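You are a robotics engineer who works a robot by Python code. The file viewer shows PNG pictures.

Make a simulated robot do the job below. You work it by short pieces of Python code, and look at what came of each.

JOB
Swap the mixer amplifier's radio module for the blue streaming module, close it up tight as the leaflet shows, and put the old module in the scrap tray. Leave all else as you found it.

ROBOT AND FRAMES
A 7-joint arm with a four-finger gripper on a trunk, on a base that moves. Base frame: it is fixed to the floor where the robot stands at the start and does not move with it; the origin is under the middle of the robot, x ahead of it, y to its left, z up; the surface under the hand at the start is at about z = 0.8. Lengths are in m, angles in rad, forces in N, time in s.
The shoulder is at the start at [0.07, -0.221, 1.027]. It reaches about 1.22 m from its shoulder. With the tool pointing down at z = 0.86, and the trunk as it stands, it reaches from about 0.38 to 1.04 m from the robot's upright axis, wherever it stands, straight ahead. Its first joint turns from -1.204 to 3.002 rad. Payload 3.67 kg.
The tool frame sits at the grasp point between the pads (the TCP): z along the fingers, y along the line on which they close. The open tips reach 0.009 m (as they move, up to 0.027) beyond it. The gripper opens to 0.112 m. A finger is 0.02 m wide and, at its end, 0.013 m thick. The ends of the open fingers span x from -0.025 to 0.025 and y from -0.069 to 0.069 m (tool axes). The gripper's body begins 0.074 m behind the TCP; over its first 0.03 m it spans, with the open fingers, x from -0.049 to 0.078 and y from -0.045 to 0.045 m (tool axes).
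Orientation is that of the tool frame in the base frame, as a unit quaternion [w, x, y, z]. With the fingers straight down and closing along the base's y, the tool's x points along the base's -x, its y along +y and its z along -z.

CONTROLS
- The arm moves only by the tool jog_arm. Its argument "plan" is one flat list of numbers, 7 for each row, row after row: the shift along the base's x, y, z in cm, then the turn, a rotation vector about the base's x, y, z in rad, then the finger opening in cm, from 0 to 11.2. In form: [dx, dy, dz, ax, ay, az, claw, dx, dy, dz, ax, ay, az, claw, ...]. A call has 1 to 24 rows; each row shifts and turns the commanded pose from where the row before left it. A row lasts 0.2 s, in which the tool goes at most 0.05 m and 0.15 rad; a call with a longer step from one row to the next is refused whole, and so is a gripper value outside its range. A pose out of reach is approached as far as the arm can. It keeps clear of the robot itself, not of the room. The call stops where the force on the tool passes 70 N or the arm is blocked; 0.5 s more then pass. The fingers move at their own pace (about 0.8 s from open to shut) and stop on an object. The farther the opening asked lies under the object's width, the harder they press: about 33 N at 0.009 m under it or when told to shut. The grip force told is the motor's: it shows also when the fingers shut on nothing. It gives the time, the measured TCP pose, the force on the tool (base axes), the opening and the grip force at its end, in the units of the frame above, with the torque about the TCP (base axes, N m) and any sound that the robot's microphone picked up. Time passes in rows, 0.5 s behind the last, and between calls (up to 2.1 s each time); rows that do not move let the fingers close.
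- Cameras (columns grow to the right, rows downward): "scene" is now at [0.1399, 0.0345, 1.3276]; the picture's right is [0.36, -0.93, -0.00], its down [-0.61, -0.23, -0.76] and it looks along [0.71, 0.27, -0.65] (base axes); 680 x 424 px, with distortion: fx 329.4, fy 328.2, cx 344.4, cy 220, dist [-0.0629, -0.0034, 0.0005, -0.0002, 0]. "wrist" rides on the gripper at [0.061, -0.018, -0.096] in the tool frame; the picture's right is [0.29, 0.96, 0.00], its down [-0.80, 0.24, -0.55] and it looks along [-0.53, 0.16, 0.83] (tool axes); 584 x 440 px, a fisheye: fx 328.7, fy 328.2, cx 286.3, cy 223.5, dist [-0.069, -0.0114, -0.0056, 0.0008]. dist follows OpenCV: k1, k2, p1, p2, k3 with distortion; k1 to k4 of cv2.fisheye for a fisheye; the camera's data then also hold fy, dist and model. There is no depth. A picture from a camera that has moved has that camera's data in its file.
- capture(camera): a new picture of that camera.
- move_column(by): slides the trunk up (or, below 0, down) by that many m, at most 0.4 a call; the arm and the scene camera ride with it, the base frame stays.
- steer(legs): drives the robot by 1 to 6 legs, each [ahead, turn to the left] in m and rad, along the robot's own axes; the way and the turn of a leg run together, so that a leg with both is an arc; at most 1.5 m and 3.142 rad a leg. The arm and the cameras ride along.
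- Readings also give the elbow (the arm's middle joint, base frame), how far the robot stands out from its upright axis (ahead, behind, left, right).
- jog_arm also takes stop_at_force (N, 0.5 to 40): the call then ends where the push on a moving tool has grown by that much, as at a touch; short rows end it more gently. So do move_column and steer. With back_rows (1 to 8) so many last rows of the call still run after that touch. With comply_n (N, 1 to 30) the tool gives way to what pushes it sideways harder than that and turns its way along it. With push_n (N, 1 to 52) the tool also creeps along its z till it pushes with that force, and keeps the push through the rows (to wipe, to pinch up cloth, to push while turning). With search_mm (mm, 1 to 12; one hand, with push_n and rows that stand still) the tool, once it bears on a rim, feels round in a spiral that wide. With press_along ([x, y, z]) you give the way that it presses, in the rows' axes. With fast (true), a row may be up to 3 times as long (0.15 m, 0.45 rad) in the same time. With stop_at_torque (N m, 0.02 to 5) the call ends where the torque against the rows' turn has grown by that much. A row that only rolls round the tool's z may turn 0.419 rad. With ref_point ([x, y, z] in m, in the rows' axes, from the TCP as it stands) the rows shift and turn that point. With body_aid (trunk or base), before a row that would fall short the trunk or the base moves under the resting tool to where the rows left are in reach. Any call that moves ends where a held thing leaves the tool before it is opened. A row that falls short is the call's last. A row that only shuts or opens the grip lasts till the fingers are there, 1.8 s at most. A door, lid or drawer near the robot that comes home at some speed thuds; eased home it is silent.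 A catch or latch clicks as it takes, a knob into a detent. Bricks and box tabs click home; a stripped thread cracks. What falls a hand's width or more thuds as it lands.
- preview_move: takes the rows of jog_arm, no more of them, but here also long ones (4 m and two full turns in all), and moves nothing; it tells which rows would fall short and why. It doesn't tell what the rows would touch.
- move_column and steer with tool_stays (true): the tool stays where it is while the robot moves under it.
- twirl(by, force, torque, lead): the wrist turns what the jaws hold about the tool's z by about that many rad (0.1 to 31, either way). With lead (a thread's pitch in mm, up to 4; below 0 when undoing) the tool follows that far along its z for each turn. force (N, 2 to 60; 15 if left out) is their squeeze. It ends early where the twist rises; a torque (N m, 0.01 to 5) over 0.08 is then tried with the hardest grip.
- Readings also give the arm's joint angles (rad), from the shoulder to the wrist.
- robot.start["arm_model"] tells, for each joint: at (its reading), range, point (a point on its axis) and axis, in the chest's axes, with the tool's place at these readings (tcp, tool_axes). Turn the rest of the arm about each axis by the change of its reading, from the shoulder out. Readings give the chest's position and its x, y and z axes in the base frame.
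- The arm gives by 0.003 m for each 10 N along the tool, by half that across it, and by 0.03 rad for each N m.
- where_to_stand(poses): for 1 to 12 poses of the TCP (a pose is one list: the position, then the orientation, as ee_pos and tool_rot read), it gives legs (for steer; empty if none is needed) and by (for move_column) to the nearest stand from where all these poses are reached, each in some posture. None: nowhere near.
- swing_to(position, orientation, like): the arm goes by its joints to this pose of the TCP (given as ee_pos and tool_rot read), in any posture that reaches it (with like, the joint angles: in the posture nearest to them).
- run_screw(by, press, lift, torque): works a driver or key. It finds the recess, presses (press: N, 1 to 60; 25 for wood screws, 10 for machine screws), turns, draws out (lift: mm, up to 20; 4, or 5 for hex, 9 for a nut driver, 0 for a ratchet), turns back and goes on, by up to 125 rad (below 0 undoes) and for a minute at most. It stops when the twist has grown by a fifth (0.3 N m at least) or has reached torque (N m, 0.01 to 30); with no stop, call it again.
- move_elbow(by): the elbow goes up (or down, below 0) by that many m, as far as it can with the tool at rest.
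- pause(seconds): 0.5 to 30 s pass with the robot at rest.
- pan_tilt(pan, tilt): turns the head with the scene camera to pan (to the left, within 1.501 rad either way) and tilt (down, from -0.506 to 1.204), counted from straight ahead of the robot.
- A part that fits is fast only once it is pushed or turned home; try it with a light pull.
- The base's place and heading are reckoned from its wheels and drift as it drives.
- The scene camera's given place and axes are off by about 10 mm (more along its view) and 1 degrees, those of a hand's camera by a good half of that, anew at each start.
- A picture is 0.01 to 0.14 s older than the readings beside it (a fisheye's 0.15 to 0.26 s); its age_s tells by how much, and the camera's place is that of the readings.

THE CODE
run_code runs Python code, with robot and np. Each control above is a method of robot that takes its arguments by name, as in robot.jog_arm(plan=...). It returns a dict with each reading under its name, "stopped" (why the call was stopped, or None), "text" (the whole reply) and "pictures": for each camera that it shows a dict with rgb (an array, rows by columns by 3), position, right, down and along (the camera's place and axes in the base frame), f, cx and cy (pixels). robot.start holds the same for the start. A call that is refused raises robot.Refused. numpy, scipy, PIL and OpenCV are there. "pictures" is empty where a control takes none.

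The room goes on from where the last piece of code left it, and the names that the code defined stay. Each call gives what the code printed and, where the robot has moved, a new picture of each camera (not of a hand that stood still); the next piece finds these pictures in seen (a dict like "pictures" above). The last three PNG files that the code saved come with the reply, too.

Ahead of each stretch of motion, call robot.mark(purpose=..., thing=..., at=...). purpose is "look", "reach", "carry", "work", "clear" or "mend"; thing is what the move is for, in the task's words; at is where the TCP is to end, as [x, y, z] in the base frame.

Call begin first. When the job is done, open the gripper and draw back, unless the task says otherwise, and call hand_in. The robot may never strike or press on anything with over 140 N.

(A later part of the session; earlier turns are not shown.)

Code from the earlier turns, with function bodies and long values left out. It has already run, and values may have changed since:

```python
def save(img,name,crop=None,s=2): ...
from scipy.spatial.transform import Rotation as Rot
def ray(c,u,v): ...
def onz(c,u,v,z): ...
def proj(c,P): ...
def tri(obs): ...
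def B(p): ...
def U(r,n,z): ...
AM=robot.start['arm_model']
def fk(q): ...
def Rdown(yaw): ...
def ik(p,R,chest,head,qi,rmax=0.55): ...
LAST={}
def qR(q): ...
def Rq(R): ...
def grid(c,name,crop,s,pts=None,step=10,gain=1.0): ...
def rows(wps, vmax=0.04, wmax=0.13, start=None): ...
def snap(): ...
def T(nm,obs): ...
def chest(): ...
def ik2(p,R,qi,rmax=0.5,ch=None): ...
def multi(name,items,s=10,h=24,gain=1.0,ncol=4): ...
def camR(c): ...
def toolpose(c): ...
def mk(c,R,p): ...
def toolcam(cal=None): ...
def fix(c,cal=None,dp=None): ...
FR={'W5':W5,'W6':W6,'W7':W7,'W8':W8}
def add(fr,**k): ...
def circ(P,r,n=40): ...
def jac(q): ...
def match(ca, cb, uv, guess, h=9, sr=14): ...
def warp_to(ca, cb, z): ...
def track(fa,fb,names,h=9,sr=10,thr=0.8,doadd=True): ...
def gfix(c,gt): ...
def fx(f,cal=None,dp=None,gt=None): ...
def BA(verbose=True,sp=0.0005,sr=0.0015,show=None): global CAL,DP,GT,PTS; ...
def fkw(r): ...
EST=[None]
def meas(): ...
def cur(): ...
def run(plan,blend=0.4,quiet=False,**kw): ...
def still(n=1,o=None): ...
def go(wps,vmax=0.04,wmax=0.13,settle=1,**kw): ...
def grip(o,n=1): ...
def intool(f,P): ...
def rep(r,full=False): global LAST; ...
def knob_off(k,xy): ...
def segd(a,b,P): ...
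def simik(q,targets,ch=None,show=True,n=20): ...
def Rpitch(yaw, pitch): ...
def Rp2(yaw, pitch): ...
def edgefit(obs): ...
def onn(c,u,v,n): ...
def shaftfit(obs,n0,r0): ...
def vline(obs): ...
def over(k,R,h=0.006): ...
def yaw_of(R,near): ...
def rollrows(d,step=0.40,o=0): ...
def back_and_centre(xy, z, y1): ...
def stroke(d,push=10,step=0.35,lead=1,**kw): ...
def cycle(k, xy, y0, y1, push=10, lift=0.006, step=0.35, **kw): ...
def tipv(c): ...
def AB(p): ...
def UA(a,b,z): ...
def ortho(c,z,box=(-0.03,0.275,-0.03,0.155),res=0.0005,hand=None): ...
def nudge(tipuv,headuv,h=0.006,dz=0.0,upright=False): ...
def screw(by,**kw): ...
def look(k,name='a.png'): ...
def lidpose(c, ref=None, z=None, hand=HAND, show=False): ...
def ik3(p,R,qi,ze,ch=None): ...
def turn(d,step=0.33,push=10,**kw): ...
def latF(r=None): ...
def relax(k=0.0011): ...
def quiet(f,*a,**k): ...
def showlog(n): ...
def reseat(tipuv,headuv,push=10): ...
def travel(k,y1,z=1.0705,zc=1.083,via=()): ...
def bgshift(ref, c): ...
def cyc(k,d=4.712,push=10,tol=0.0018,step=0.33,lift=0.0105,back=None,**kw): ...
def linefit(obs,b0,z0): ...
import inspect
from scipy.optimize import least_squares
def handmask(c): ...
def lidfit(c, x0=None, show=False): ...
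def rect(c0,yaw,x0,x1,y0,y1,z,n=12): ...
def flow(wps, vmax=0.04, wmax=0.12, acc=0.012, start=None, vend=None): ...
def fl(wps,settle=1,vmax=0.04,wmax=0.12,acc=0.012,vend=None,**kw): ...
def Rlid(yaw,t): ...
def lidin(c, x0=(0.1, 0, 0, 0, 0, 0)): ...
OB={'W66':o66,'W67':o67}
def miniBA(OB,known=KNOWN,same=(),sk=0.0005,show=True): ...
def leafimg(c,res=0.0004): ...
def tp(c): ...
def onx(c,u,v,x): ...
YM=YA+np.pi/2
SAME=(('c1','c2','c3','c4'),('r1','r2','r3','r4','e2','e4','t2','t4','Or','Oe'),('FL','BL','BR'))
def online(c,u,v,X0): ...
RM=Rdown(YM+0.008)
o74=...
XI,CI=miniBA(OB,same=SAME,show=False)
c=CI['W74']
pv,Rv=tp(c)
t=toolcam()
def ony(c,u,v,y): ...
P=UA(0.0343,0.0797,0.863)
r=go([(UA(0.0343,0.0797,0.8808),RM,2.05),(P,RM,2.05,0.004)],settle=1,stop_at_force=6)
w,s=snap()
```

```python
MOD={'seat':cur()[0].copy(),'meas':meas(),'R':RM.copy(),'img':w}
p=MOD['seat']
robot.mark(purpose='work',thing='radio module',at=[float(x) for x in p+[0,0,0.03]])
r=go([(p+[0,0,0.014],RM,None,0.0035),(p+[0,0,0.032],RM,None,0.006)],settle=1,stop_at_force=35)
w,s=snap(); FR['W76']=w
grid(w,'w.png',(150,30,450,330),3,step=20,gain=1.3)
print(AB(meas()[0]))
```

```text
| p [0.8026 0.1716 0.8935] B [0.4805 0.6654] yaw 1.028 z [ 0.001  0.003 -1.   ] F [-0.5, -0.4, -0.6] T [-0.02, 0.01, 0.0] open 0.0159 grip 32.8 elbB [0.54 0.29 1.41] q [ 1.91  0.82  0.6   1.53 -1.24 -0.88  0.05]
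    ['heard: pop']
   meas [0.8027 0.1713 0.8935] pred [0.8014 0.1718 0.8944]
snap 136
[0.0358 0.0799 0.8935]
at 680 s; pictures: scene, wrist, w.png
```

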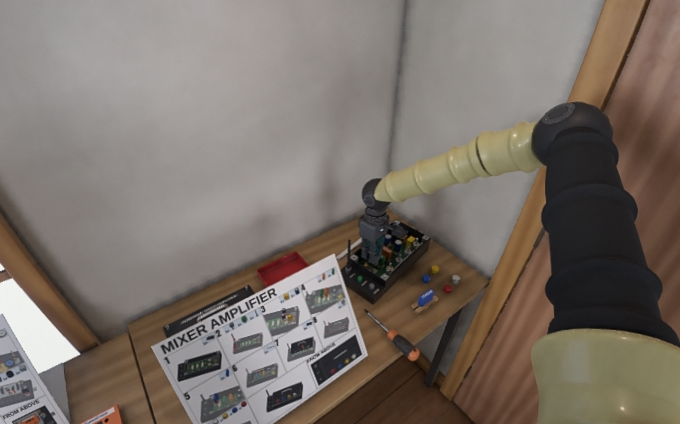

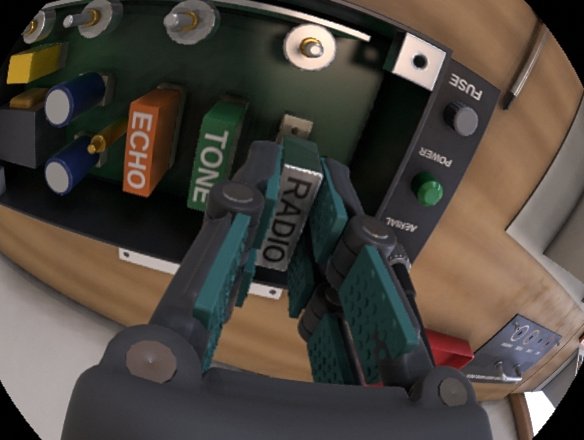

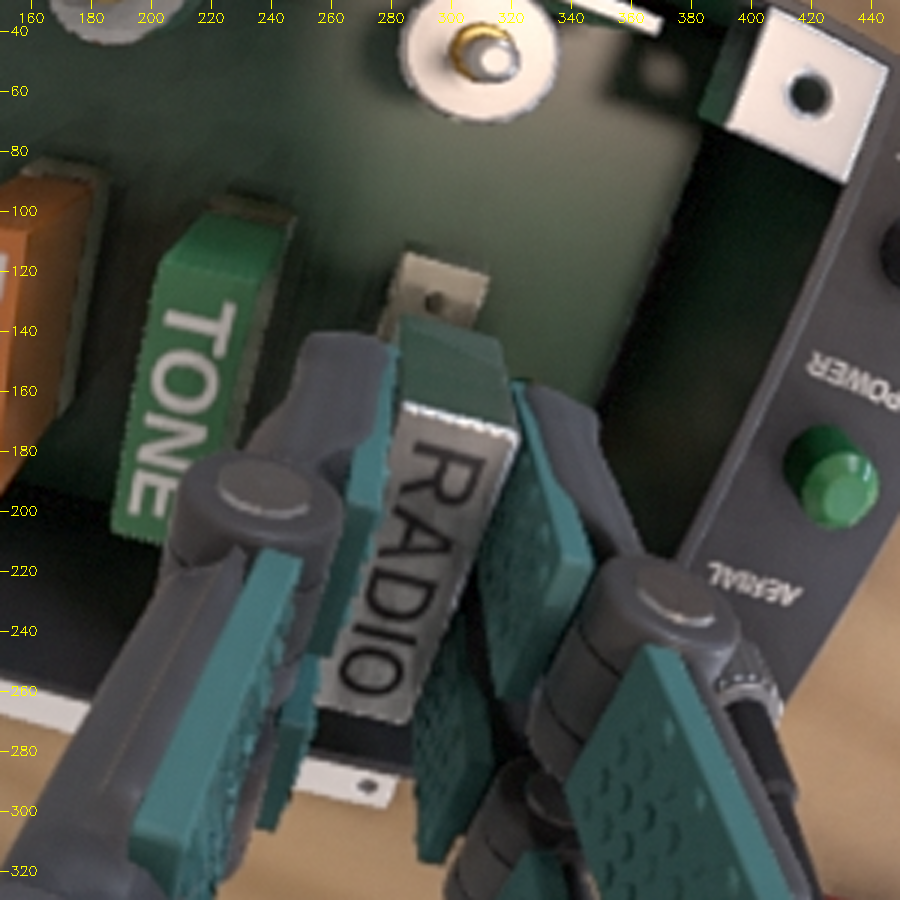

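```python
EN=U(0,1,0)-U(0,0,0); ER=U(1,0,0)-U(0,0,0)
def Rlean(yaw,ax,t): return Rot.from_rotvec(t*np.array(ax)).as_matrix()@Rdown(yaw)
RT=Rlean(0.836,EN,0.35); PT=U(0.243,0.82,0.849)
p,R=cur()
path=[(p+[0,0,0.035],RM,None),(U(0.465,0.735,0.96),Rdown(0.98),None),(U(0.385,0.805,0.955),Rlean(0.9,EN,0.12),None),(U(0.275,0.82,0.92),Rlean(0.84,EN,0.32),None),(PT+[0,0,0.014],RT,None)]
simik(LAST['joint angles'],path)
robot.mark(purpose='carry',thing='radio module',at=[float(x) for x in PT])
fl(path,settle=1,vmax=0.04,acc=0.014,vend=0.008)
w,s=snap(); FR['W77']=w
grid(w,'w.png',(0,0,584,440),2,step=50,gain=1.2)
grid(s,'s.png',(240,220,340,300),10,step=10,gain=1.3)
```

```text
Traceback (most recent call last):
  File "code137", line 6, in <module>
    simik(LAST['joint angles'],path)
    ~~~~~^^^^^^^^^^^^^^^^^^^^^^^^^^^
  File "code41", line 12, in simik
    J,p,R,pt=jac(q); m=max(1,n-k)
             ~~~^^^
  File "code26", line 5, in jac
    pt.append(R@PT[i]+t); ax.append(R@AX[i])
              ~^~~~~~
ValueError: matmul: Input operand 1 does not have enough dimensions (has 0, gufunc core with signature (n?,k),(k,m?)->(n?,m?) requires 1)
at 680 s; pictures: none, as the robot has not moved
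```

```python
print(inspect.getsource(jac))
am=robot.start['arm_model']; print(type(am), am.keys() if isinstance(am,dict) else len(am))
print(str(am)[:900])
import types,builtins
used={}
def names(co):
    s=set(co.co_names)
    for k in co.co_consts:
        if isinstance(k,types.CodeType): s|=names(k)
    return s
for n_,f_ in list(globals().items()):
    if isinstance(f_,types.FunctionType) and f_.__globals__ is globals():
        for g_ in names(f_.__code__):
            if g_ in globals() and not isinstance(globals()[g_],(types.FunctionType,types.ModuleType,type)): used.setdefault(g_,[]).append(n_)
print({k:v[:3] for k,v in used.items()})
```

```text
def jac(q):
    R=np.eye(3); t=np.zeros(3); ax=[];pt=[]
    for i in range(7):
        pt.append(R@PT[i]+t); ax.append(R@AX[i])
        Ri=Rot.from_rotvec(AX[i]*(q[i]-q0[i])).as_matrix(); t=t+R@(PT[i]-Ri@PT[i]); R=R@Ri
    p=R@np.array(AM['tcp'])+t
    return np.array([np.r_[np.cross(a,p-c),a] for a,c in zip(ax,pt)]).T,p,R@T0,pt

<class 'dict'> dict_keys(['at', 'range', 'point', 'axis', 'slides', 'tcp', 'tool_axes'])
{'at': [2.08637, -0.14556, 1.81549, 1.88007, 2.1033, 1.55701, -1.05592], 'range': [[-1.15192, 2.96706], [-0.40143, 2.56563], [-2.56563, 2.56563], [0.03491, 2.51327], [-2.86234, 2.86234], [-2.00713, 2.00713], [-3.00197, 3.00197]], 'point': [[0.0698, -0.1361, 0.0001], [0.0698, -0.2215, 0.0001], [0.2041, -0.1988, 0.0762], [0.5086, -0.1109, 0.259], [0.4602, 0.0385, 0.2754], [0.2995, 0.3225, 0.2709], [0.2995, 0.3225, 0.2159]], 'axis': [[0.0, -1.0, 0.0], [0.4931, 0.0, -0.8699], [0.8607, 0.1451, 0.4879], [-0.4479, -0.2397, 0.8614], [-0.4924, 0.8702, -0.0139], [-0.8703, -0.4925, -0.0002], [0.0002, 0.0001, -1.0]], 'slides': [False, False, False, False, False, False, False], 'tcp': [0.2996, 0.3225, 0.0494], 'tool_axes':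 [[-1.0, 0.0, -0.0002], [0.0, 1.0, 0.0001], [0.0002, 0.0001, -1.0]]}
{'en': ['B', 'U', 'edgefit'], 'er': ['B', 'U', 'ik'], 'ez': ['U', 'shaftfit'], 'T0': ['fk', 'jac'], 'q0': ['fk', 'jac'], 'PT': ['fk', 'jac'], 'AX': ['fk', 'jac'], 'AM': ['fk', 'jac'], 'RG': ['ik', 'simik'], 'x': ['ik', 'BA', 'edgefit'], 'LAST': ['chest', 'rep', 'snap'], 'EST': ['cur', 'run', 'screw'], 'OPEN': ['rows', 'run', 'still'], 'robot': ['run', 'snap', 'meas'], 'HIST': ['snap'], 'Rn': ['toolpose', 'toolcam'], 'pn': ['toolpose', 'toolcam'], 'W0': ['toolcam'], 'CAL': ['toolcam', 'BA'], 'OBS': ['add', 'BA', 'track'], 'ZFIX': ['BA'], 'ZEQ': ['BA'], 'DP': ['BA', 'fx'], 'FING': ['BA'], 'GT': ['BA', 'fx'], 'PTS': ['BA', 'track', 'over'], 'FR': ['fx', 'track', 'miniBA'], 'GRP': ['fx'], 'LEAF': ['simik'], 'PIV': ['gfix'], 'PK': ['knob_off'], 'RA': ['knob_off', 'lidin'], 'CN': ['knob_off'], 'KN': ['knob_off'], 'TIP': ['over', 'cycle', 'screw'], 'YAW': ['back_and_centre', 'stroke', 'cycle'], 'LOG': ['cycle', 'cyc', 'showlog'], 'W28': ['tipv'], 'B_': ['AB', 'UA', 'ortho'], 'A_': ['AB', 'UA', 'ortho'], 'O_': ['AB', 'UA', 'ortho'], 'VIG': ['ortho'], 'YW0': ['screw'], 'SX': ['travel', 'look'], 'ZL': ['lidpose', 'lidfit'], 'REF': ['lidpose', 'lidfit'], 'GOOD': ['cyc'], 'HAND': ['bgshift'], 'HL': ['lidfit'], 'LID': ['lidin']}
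at 680 s; pictures: none, as the robot has not moved
```

```python
PTRAY=U(0.243,0.82,0.849)
PT=np.array(AM['point'],float)
c_,h_=chest(); print('fk check',Rot.from_rotvec([0,0,h_]).as_matrix()@jac(np.array(LAST['joint angles']))[1]+c_,LAST['ee_pos'])
simik(LAST['joint angles'],path)
robot.mark(purpose='carry',thing='radio module',at=[float(x) for x in PTRAY])
fl(path,settle=1,vmax=0.04,acc=0.014,vend=0.008)
w,s=snap(); FR['W77']=w
grid(w,'w.png',(0,0,584,440),2,step=50,gain=1.2)
grid(s,'s.png',(240,220,340,300),10,step=10,gain=1.3)
```

```text
fk check [0.8022 0.1737 0.8945] [0.8026, 0.1716, 0.8935]
[ 1.97  0.83  0.59  1.55 -1.23 -0.93  0.05] elb [0.54 0.28 1.43] maxr 0.54 fore 0.220 hand 0.213 lim 0.96 j6 0.88
[ 1.93  0.73  0.66  1.4  -1.13 -0.99  0.04] elb [0.51 0.32 1.43] maxr 0.54 fore 0.232 hand 0.214 lim 0.97 j6 0.93
[ 1.82  0.6   0.77  1.25 -0.98 -1.03  0.07] elb [0.47 0.38 1.4 ] maxr 0.51 fore 0.248 hand 0.232 lim 0.98 j6 1.00
[ 1.72  0.55  0.88  1.25 -0.84 -0.97  0.12] elb [0.45 0.41 1.36] maxr 0.47 fore 0.197 hand 0.230 lim 0.95 j6 0.97
[ 1.64  0.51  0.89  1.22 -0.83 -0.91  0.11] elb [0.43 0.43 1.32] maxr 0.45 fore 0.154 hand 0.229 lim 0.91 j6 0.91
13 rows
 | p [0.7301 0.4457 0.8627] B [0.2429 0.8202] yaw 0.841 z [-0.255  0.227 -0.94 ] F [-0.2, 0.0, -0.3] T [-0.02, -0.01, -0.05] open 0.0159 grip 33.0 elbB [0.43 0.43 1.32] q [ 1.63  0.51  0.89  1.21 -0.83 -0.91  0.11]
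   meas [0.7301 0.446  0.8632] pred [0.7301 0.4455 0.863 ]
snap 137
at 683 s; pictures: scene, wrist, w.png, s.png
```

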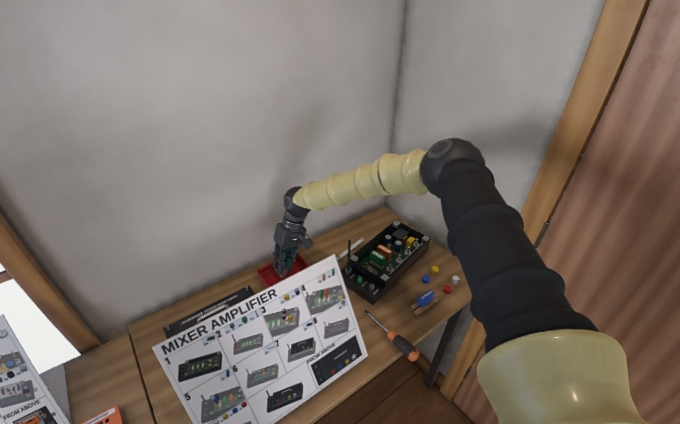

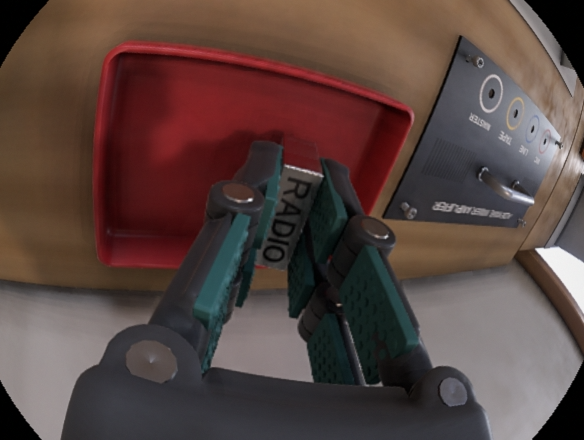

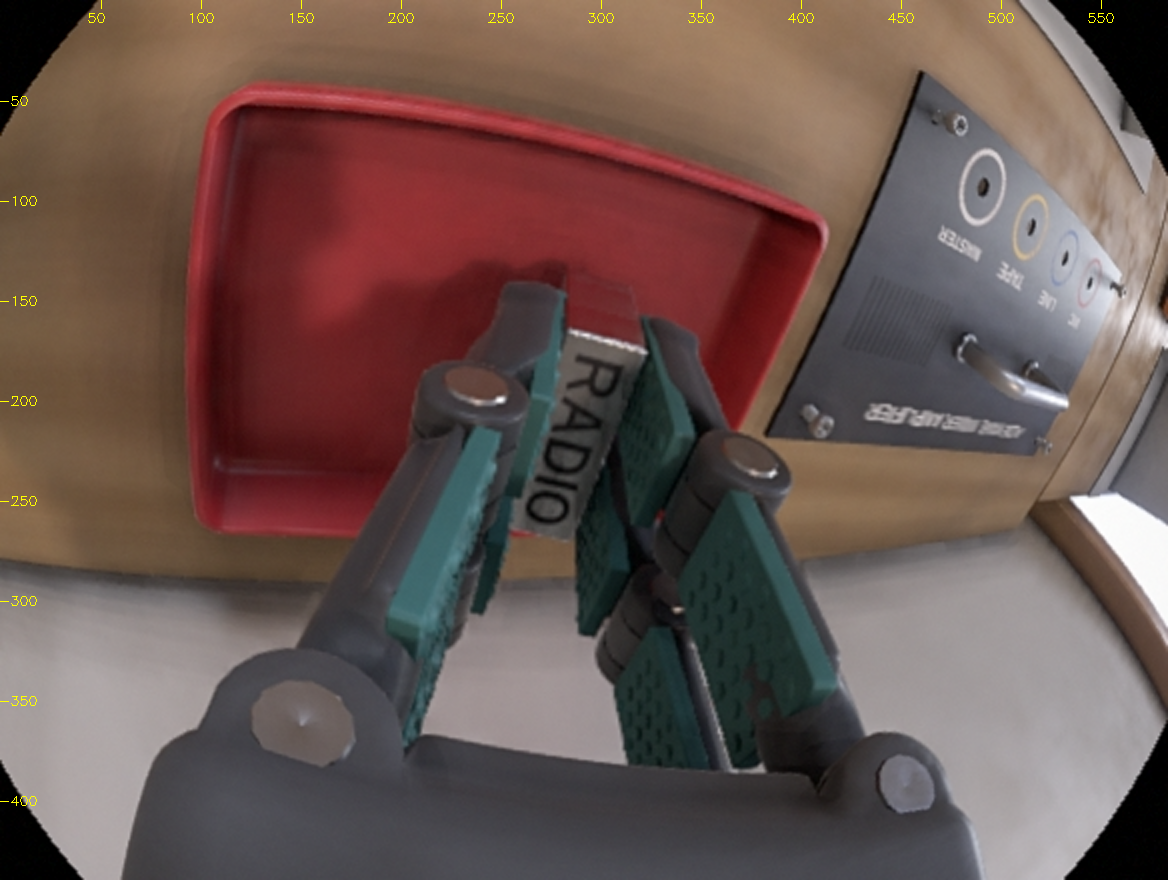

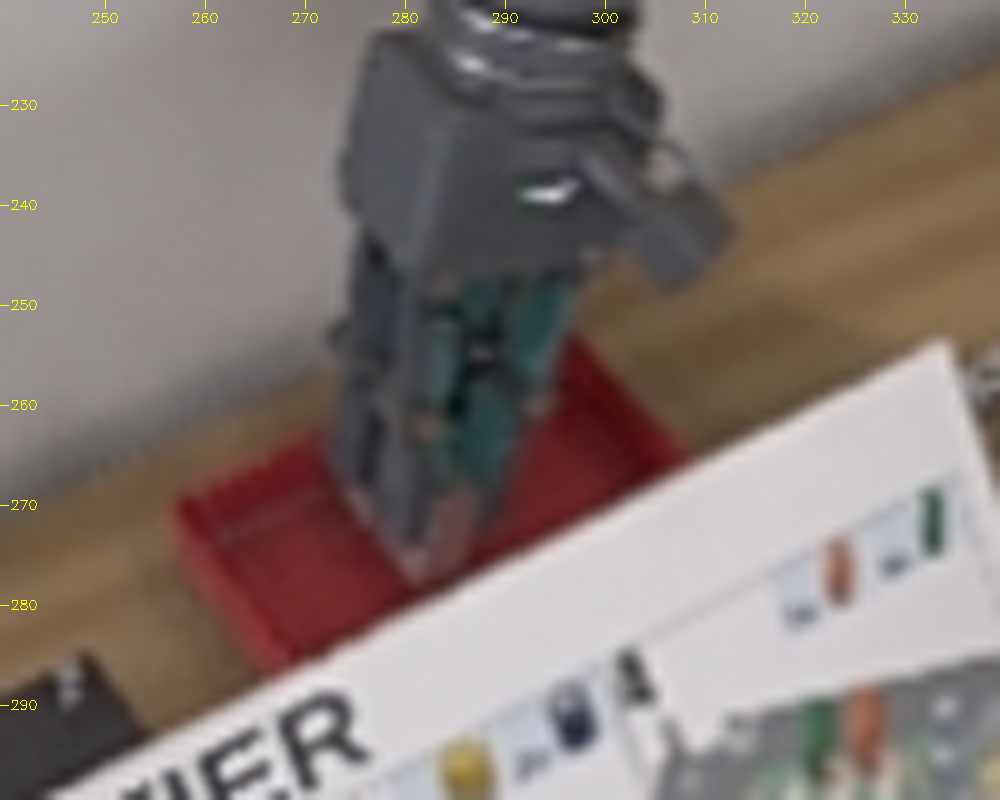

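```python
p,R=cur()
r=go([(U(0.243,0.82,0.842),R,None,0.003)],settle=0,stop_at_force=2.5)
p,R=cur()
robot.mark(purpose='clear',thing='radio module',at=[float(x) for x in U(0.27,0.82,0.91)])
plan=[[0,0,0,0,0,0,2.4],[0.2*ER[0],0.2*ER[1],0,0,0,0,3.4],[0.3*ER[0],0.3*ER[1],0,0,0,0,4.4]]
run(plan+flow([(U(0.27,0.82,0.905),Rlean(0.8,EN,0.25),4.4)],0.025,acc=0.006,start=(p+0.005*ER,R))+still(1,4.4))
w,s=snap(); FR['W78']=w
grid(w,'w.png',(0,0,584,440),2,step=50,gain=1.2)
```

```text
STOP stopped in row 5: the force on the tool changed by as much as was asked; the commanded pose now lies on the row's line, as far along as the tool got | p [0.7299 0.4456 0.8551] B [0.2428 0.82  ] yaw 0.841 z [-0.255  0.227 -0.94 ] F [0.5, -0.7, 0.7] T [-0.01, -0.05, 0.0] open 0.0159 grip 32.8 elbB [0.43 0.43 1.32] q [ 1.62  0.5   0.89  1.2  -0.83 -0.9   0.1 ]
   meas [0.7308 0.4452 0.8548] pred [0.7301 0.4455 0.842 ]
 | p [0.7489 0.428  0.9055] B [0.2687 0.8197] yaw 0.803 z [-0.188  0.168 -0.968] F [-0.3, -0.5, -0.3] T [0.01, -0.01, 0.0] open 0.044 grip 0.1 elbB [0.43 0.42 1.37] q [ 1.74  0.51  0.81  1.26 -0.86 -0.92  0.2 ]
   meas [0.7495 0.4277 0.9059] pred [0.7501 0.4274 0.905 ]
snap 138
at 687 s; pictures: scene, wrist, w.png
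```

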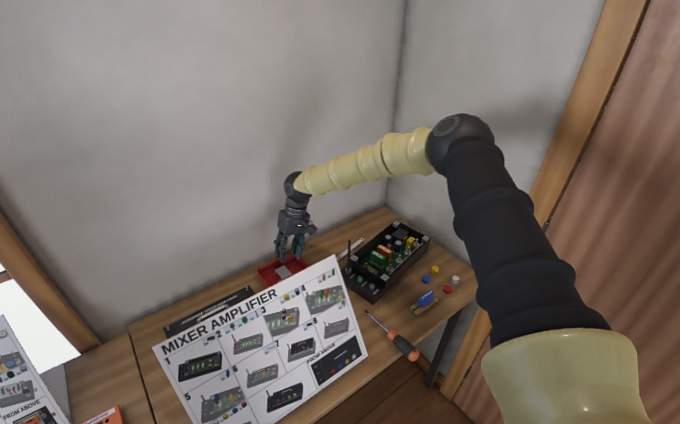

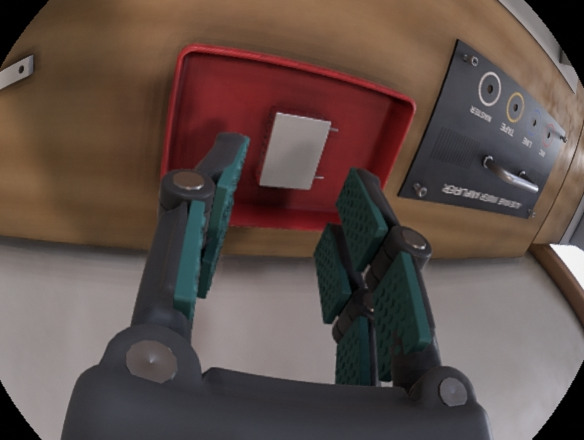

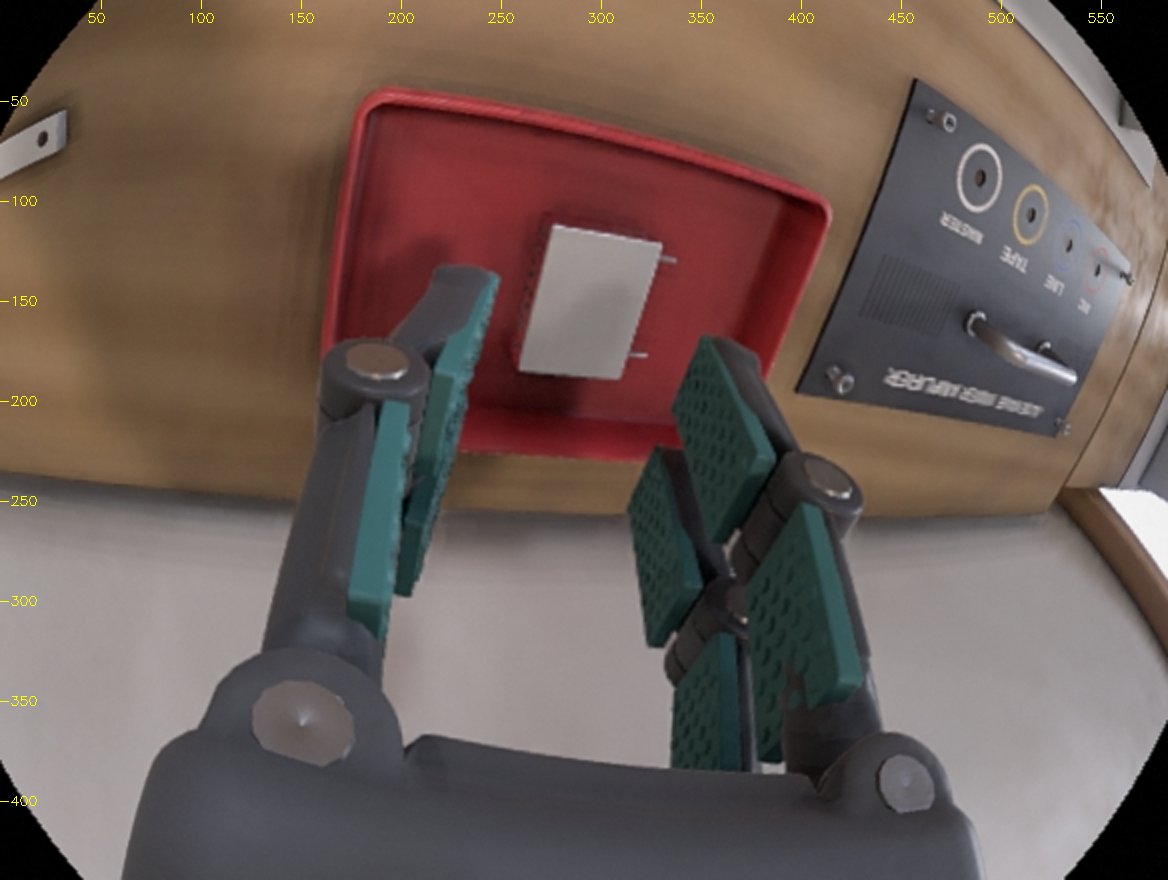

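```python
Mq=np.array([PTS[k] for k in ('m1','m2','m3','m4')]); print(np.round([B(x) for x in Mq],4))
Cb=Mq.mean(0); u_,s_,vt=np.linalg.svd((Mq-Cb)[:,:2]); d_=vt[0]*np.sign(vt[0]@ER[:2]); YB=np.arctan2(d_[1],d_[0]); print(B(Cb),YB)
P=np.array([Cb[0],Cb[1],0.90])
path=[(U(0.37,0.81,0.955),Rdown(0.6),3.4),(U(0.495,0.735,0.985),Rdown(0.2),3.4),(U(0.525,0.57,0.97),Rdown(-0.4),3.0),(P+[0,0,0.025],Rdown(YB),3.0),(P,Rdown(YB),3.0)]
simik(LAST['joint angles'],path)
robot.mark(purpose='reach',thing='blue streaming module',at=[float(x) for x in P])
fl(path,settle=2,vmax=0.045,wmax=0.145,acc=0.014)
w,s=snap(); FR['W79']=w
grid(w,'w.png',(0,0,584,440),2,step=50,gain=1.2,pts=proj(fix(w),Mq))
grid(w,'a.png',(240,90,360,240),7,step=10,gain=1.2)
```

```text
[[0.4986 0.4561 0.8482]
 [0.499  0.4713 0.8484]
 [0.5474 0.4714 0.8484]
 [0.5474 0.4561 0.8485]]
[0.5231 0.4637 0.8484] -0.7321008558022022
[ 1.89  0.5   0.62  1.29 -0.98 -0.96  0.46] elb [0.43 0.41 1.44] maxr 0.43 fore 0.187 hand 0.227 lim 0.91 j6 0.92
[ 2.02  0.68  0.5   1.37 -0.96 -0.95  0.7 ] elb [0.49 0.33 1.47] maxr 0.49 fore 0.238 hand 0.232 lim 0.92 j6 0.95
[ 2.29  0.81  0.17  1.73 -1.05 -0.76  1.35] elb [0.53 0.23 1.53] maxr 0.53 fore 0.274 hand 0.238 lim 0.68 j6 0.76
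[ 2.38  0.82 -0.08  1.92 -1.14 -0.55  1.73] elb [0.53 0.2  1.55] maxr 0.53 fore 0.278 hand 0.246 lim 0.59 j6 0.55
[ 2.32  0.81 -0.06  1.9  -1.16 -0.51  1.74] elb [0.53 0.22 1.53] maxr 0.53 fore 0.284 hand 0.246 lim 0.59 j6 0.51
16 rows
 | p [ 0.6977 -0.0075  0.8988] B [0.5227 0.4622] yaw -0.732 z [-0.006  0.002 -1.   ] F [-0.5, -0.1, 0.1] T [0.0, 0.0, -0.02] open 0.0297 grip 0.0 elbB [0.54 0.2  1.53] q [ 2.31  0.85 -0.03  1.9  -1.2  -0.55  1.77]
    ['mean force: [0.37, 0.1, -0.68]']
   meas [ 0.6973 -0.007   0.8985] pred [ 0.699  -0.0066  0.9   ]
snap 139
at 691 s; pictures: scene, wrist, w.png, a.png
```

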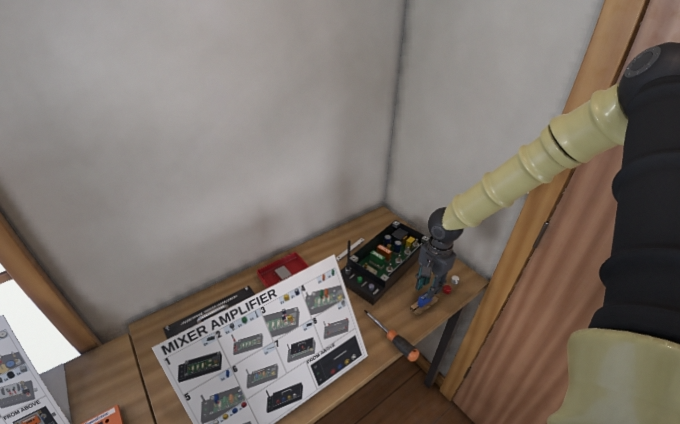

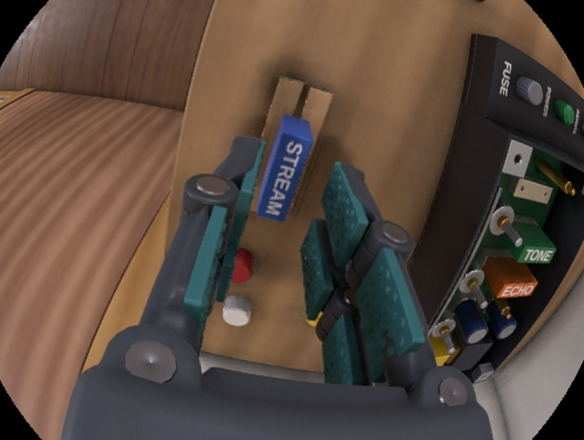

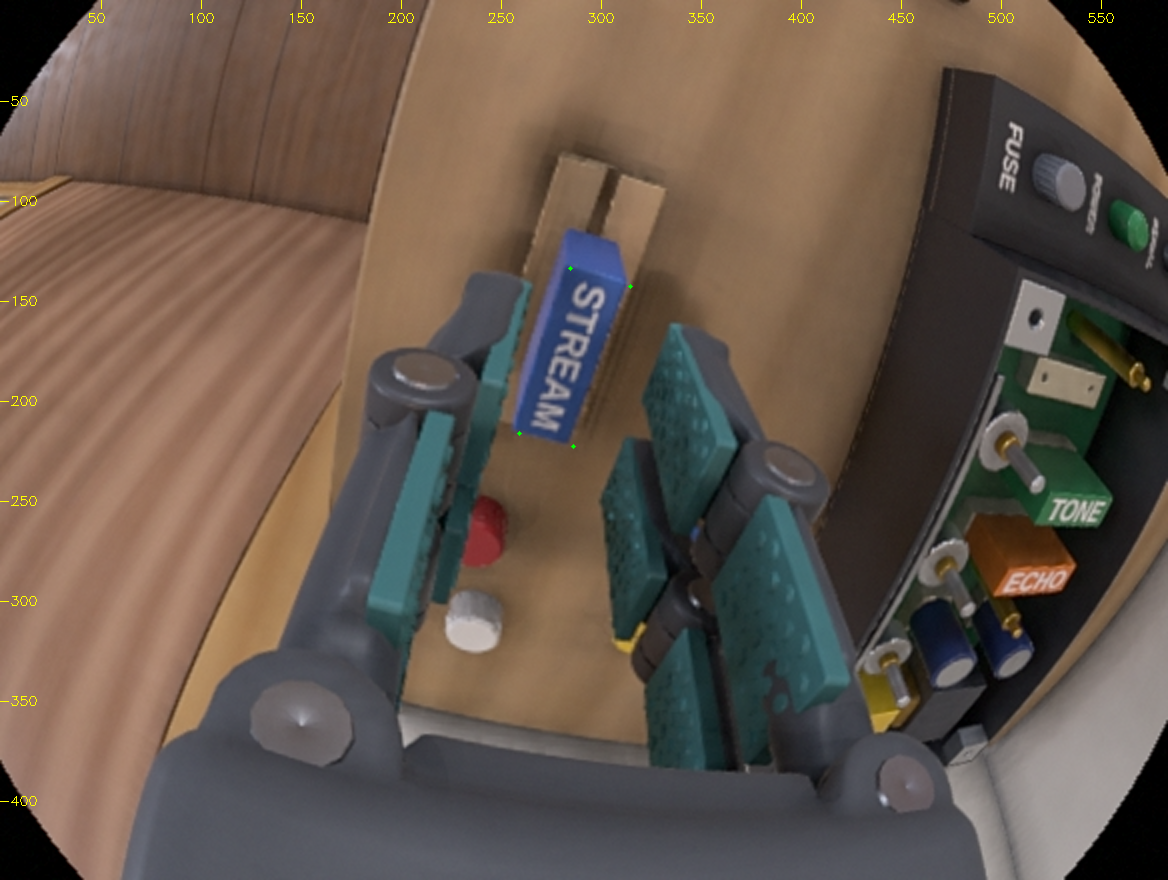

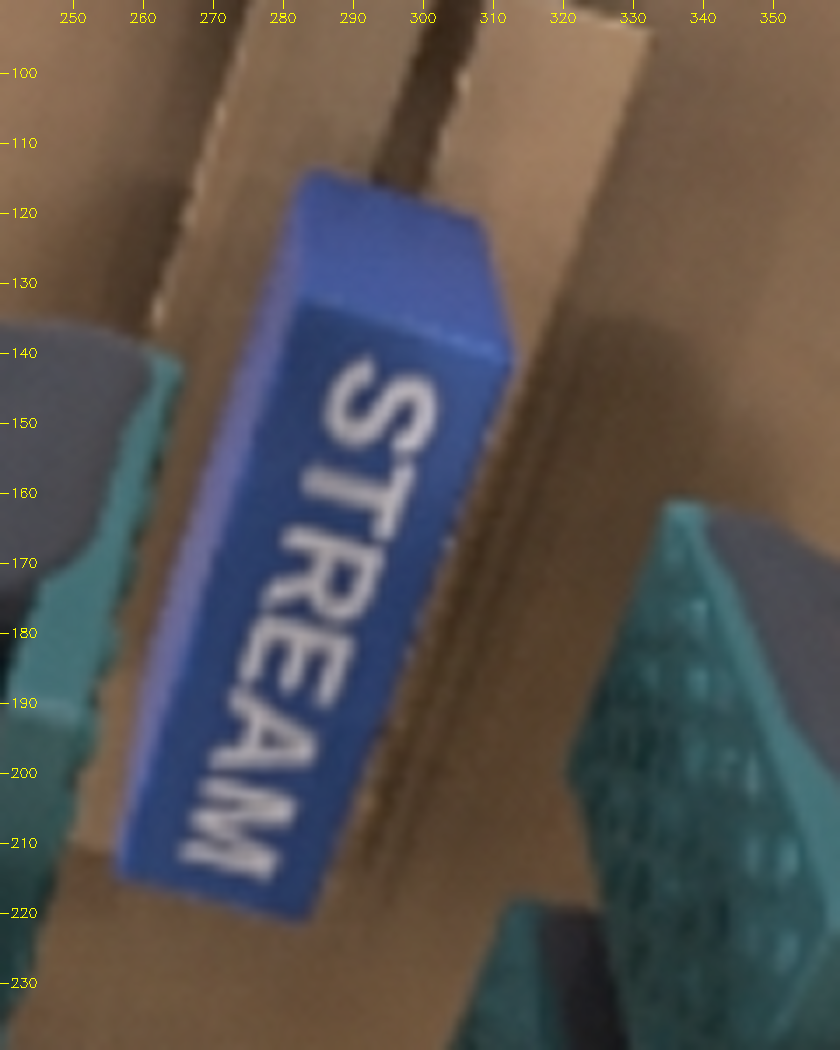

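```python
def boxpts(L=0.0498,W=0.0155,H=0.0345): # tool-like axes, origin top centre
    return np.array([(L/2,-W/2,0),(L/2,W/2,0),(-L/2,-W/2,0),(-L/2,W/2,0),(L/2,-W/2,H),(L/2,W/2,H)])
def boxfit(uv,z0=0.01,srot=0.004,**k):
    t=toolcam(); Bp=boxpts(**k); uv=np.array(uv,float)
    f=lambda x: np.r_[((proj(t,Bp@Rot.from_rotvec(x[3:]).as_matrix().T+x[:3])-uv)/0.4).ravel(),x[3:5]/srot]
    r=least_squares(f,[0,0,z0,0,0,0],x_scale=0.001); print((r.x*1000).round(1),'res',(r.fun[:-2]*0.4).round(1)); return r.x
uvR=[(284.6,163.8),(322.8,173.2),(254.5,264.5),(285.3,271.5),(283,135.8),(316,143.3)]
uvB=[(282.3,132.3),(312.7,141),(256.5,214.7),(283.8,221.7),(283.7,113.7),(308.5,120.7)]
multi('m.png',[(FR['W76'],*u) for u in uvR]+[(w,*u) for u in uvB],s=9,h=20,ncol=6,gain=1.5)
xR=boxfit(uvR); xB=boxfit(uvB,0.05)
c=fix(w); print([B(onz(c,*u,0.8484)).round(4) for u in uvB[:4]])
print([ (AB(onz(c,*u,0.818))*1000).round(1) for u in ((522,188.6),(545,193.6))])
```

```text
[ -1.3   0.9  10.6   1.8  -7.9 -14.8] res [-1.1 -0.1  0.7  1.1 -1.1 -0.5  1.5 -0.4  0.6 -0.8 -0.5  0.4]
[-2.5  0.  52.1 -1.3  5.6  2.1] res [ 0.2 -0.4  0.2 -0.3  0.1  0.2 -0.1 -0.1 -0.5  0.2  0.1  0.6]
[array([0.4983, 0.4546, 0.8484]), array([0.4983, 0.4699, 0.8484]), array([0.5468, 0.4544, 0.8484]), array([0.547 , 0.4698, 0.8484])]
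[array([ 33.5,  61.6, 818. ]), array([ 32.1,  97. , 818. ])]
at 691 s; pictures: m.png
```

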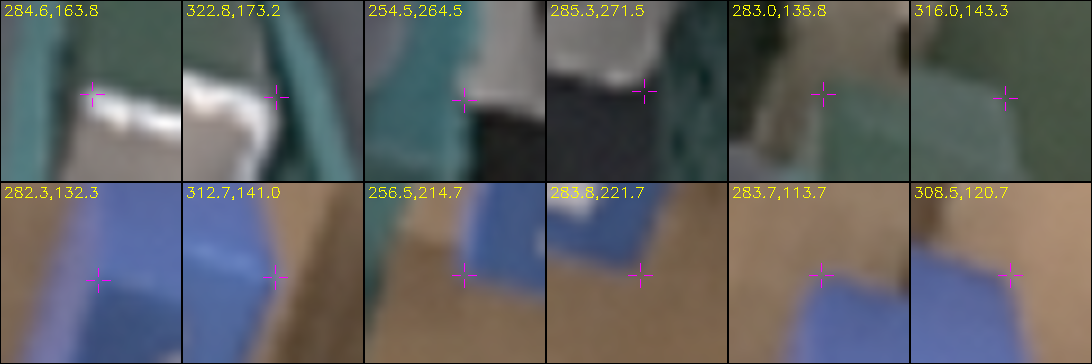

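```python
pm,Rm=meas(); RB=Rdown(YB)
P=pm+Rm@np.array([-0.0025,0,0.0521])-RB@np.array([-0.0012,0.0007,0.0103]); print(B(P))
robot.mark(purpose='reach',thing='blue streaming module',at=[float(x) for x in P])
EST[0]=(pm,Rm)
fl([(P,RB,2.4)],settle=1,vmax=0.02,acc=0.008)
w,s=snap(); FR['W80']=w
grid(w,'a.png',(230,110,350,290),6,step=10,gain=1.3,pts=proj(toolcam(),boxpts()+[-0.0013,0.0009,0.0106]))
```

```text
[0.5231 0.4616 0.8567]
4 rows
 | p [ 0.6983 -0.0068  0.8579] B [0.5227 0.4631] yaw -0.732 z [ 0.002 -0.005 -1.   ] F [0.0, 0.4, 0.8] T [0.01, 0.0, -0.01] open 0.0239 grip 0.2 elbB [0.54 0.23 1.5 ] q [ 2.21  0.83 -0.    1.87 -1.25 -0.49  1.82]
   meas [ 0.6986 -0.0064  0.858 ] pred [ 0.6976 -0.0082  0.8567]
snap 140
at 692 s; pictures: scene, wrist, a.png
```

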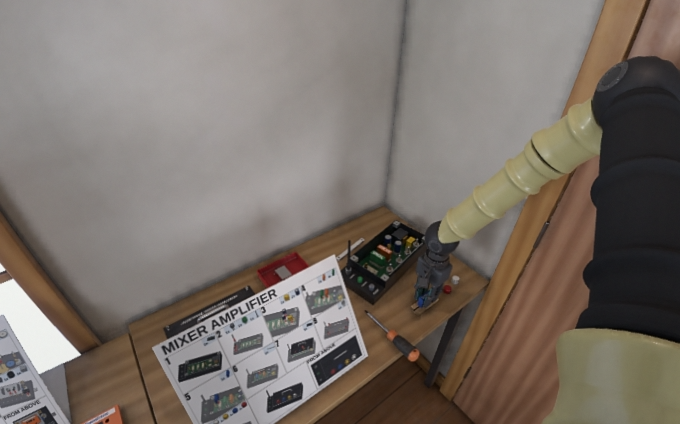

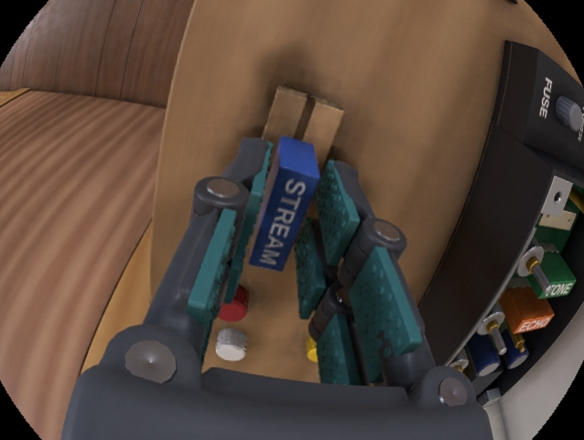

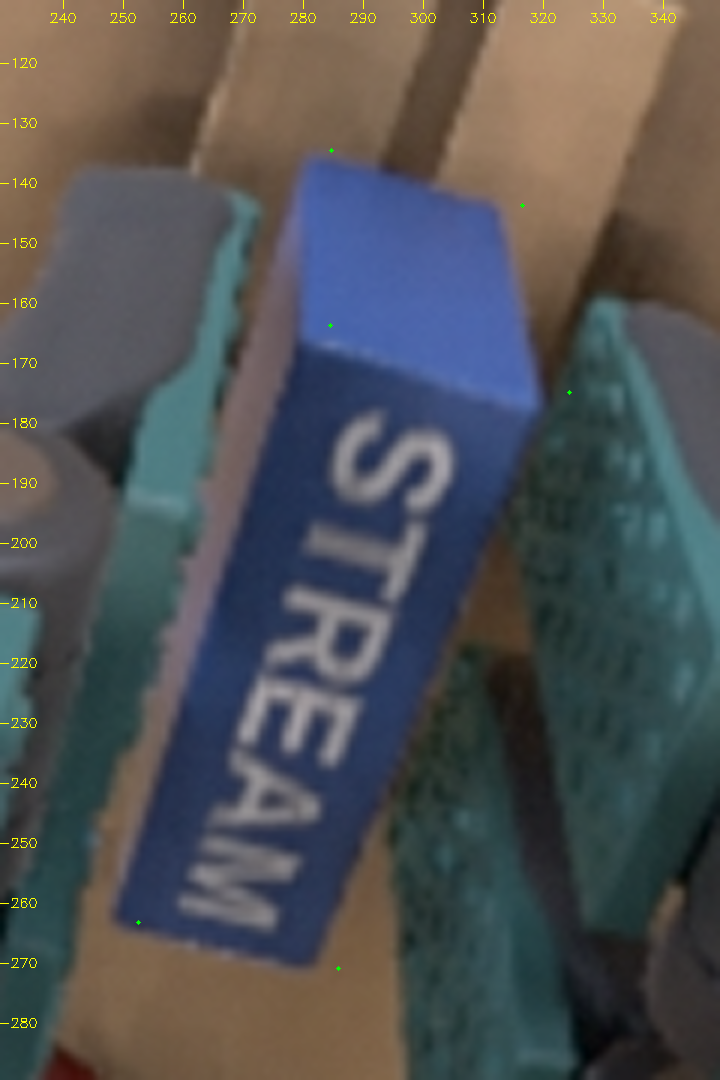

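```python
xB=boxfit([(279.5,166),(320,177.5),(248.6,262.8),(281.8,271),(280.3,135.2),(312.7,143.3)])
p,R=cur(); d=R@np.array([xB[0]+0.0012,xB[1]-0.0007,0]); print(d)
run([[*(d*100),0,0,0,2.4]]+still(1,0.0),blend=0)
w,s=snap(); FR['W81']=w
p,R=cur()
robot.mark(purpose='carry',thing='blue streaming module',at=[float(x) for x in MOD['seat']])
r=go([(p+[0,0,0.016],R,None,0.008)],settle=1,stop_at_force=12)
w,s=snap(); FR['W82']=w
grid(w,'a.png',(230,110,350,290),6,step=10,gain=1.3,pts=proj(toolcam(),boxpts()+[-0.0013,0.0009,0.0106]))
grid(FR['W76'],'b.png',(230,110,350,290),6,step=10,gain=1.3,pts=proj(toolcam(),boxpts()+[-0.0013,0.0009,0.0106]))
grid(s,'s.png',(395,270,455,325),14,step=10,gain=1.3)
```

```text
[-2.6 -0.7 11.1  4.4 10.6  3.5] res [ 0.2 -0.5 -0.5 -0.9  0.   0.7 -0.1 -0.   0.5  0.  -0.1  1. ]
[ 0.0001 -0.0019  0.    ]
 | p [ 0.6993 -0.0087  0.8565] B [0.5247 0.4624] yaw -0.732 z [ 0.001 -0.003 -1.   ] F [0.6, 1.2, 0.2] T [0.06, -0.04, -0.04] open 0.0162 grip 33.2 elbB [0.55 0.23 1.5 ] q [ 2.21  0.84 -0.    1.86 -1.25 -0.48  1.82]
   meas [ 0.6991 -0.0086  0.8573] pred [ 0.6981 -0.0094  0.8573]
snap 141
 | p [ 0.6989 -0.0088  0.8738] B [0.5245 0.462 ] yaw -0.732 z [ 0.002 -0.005 -1.   ] F [0.1, 0.1, -0.3] T [0.01, 0.02, 0.0] open 0.0161 grip 32.4 elbB [0.54 0.22 1.51] q [ 2.25  0.84 -0.02  1.88 -1.24 -0.5   1.8 ]
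   meas [ 0.6982 -0.0083  0.8737] pred [ 0.6981 -0.0094  0.8733]
snap 142
at 694 s; pictures: scene, wrist, a.png, b.png, s.png
```

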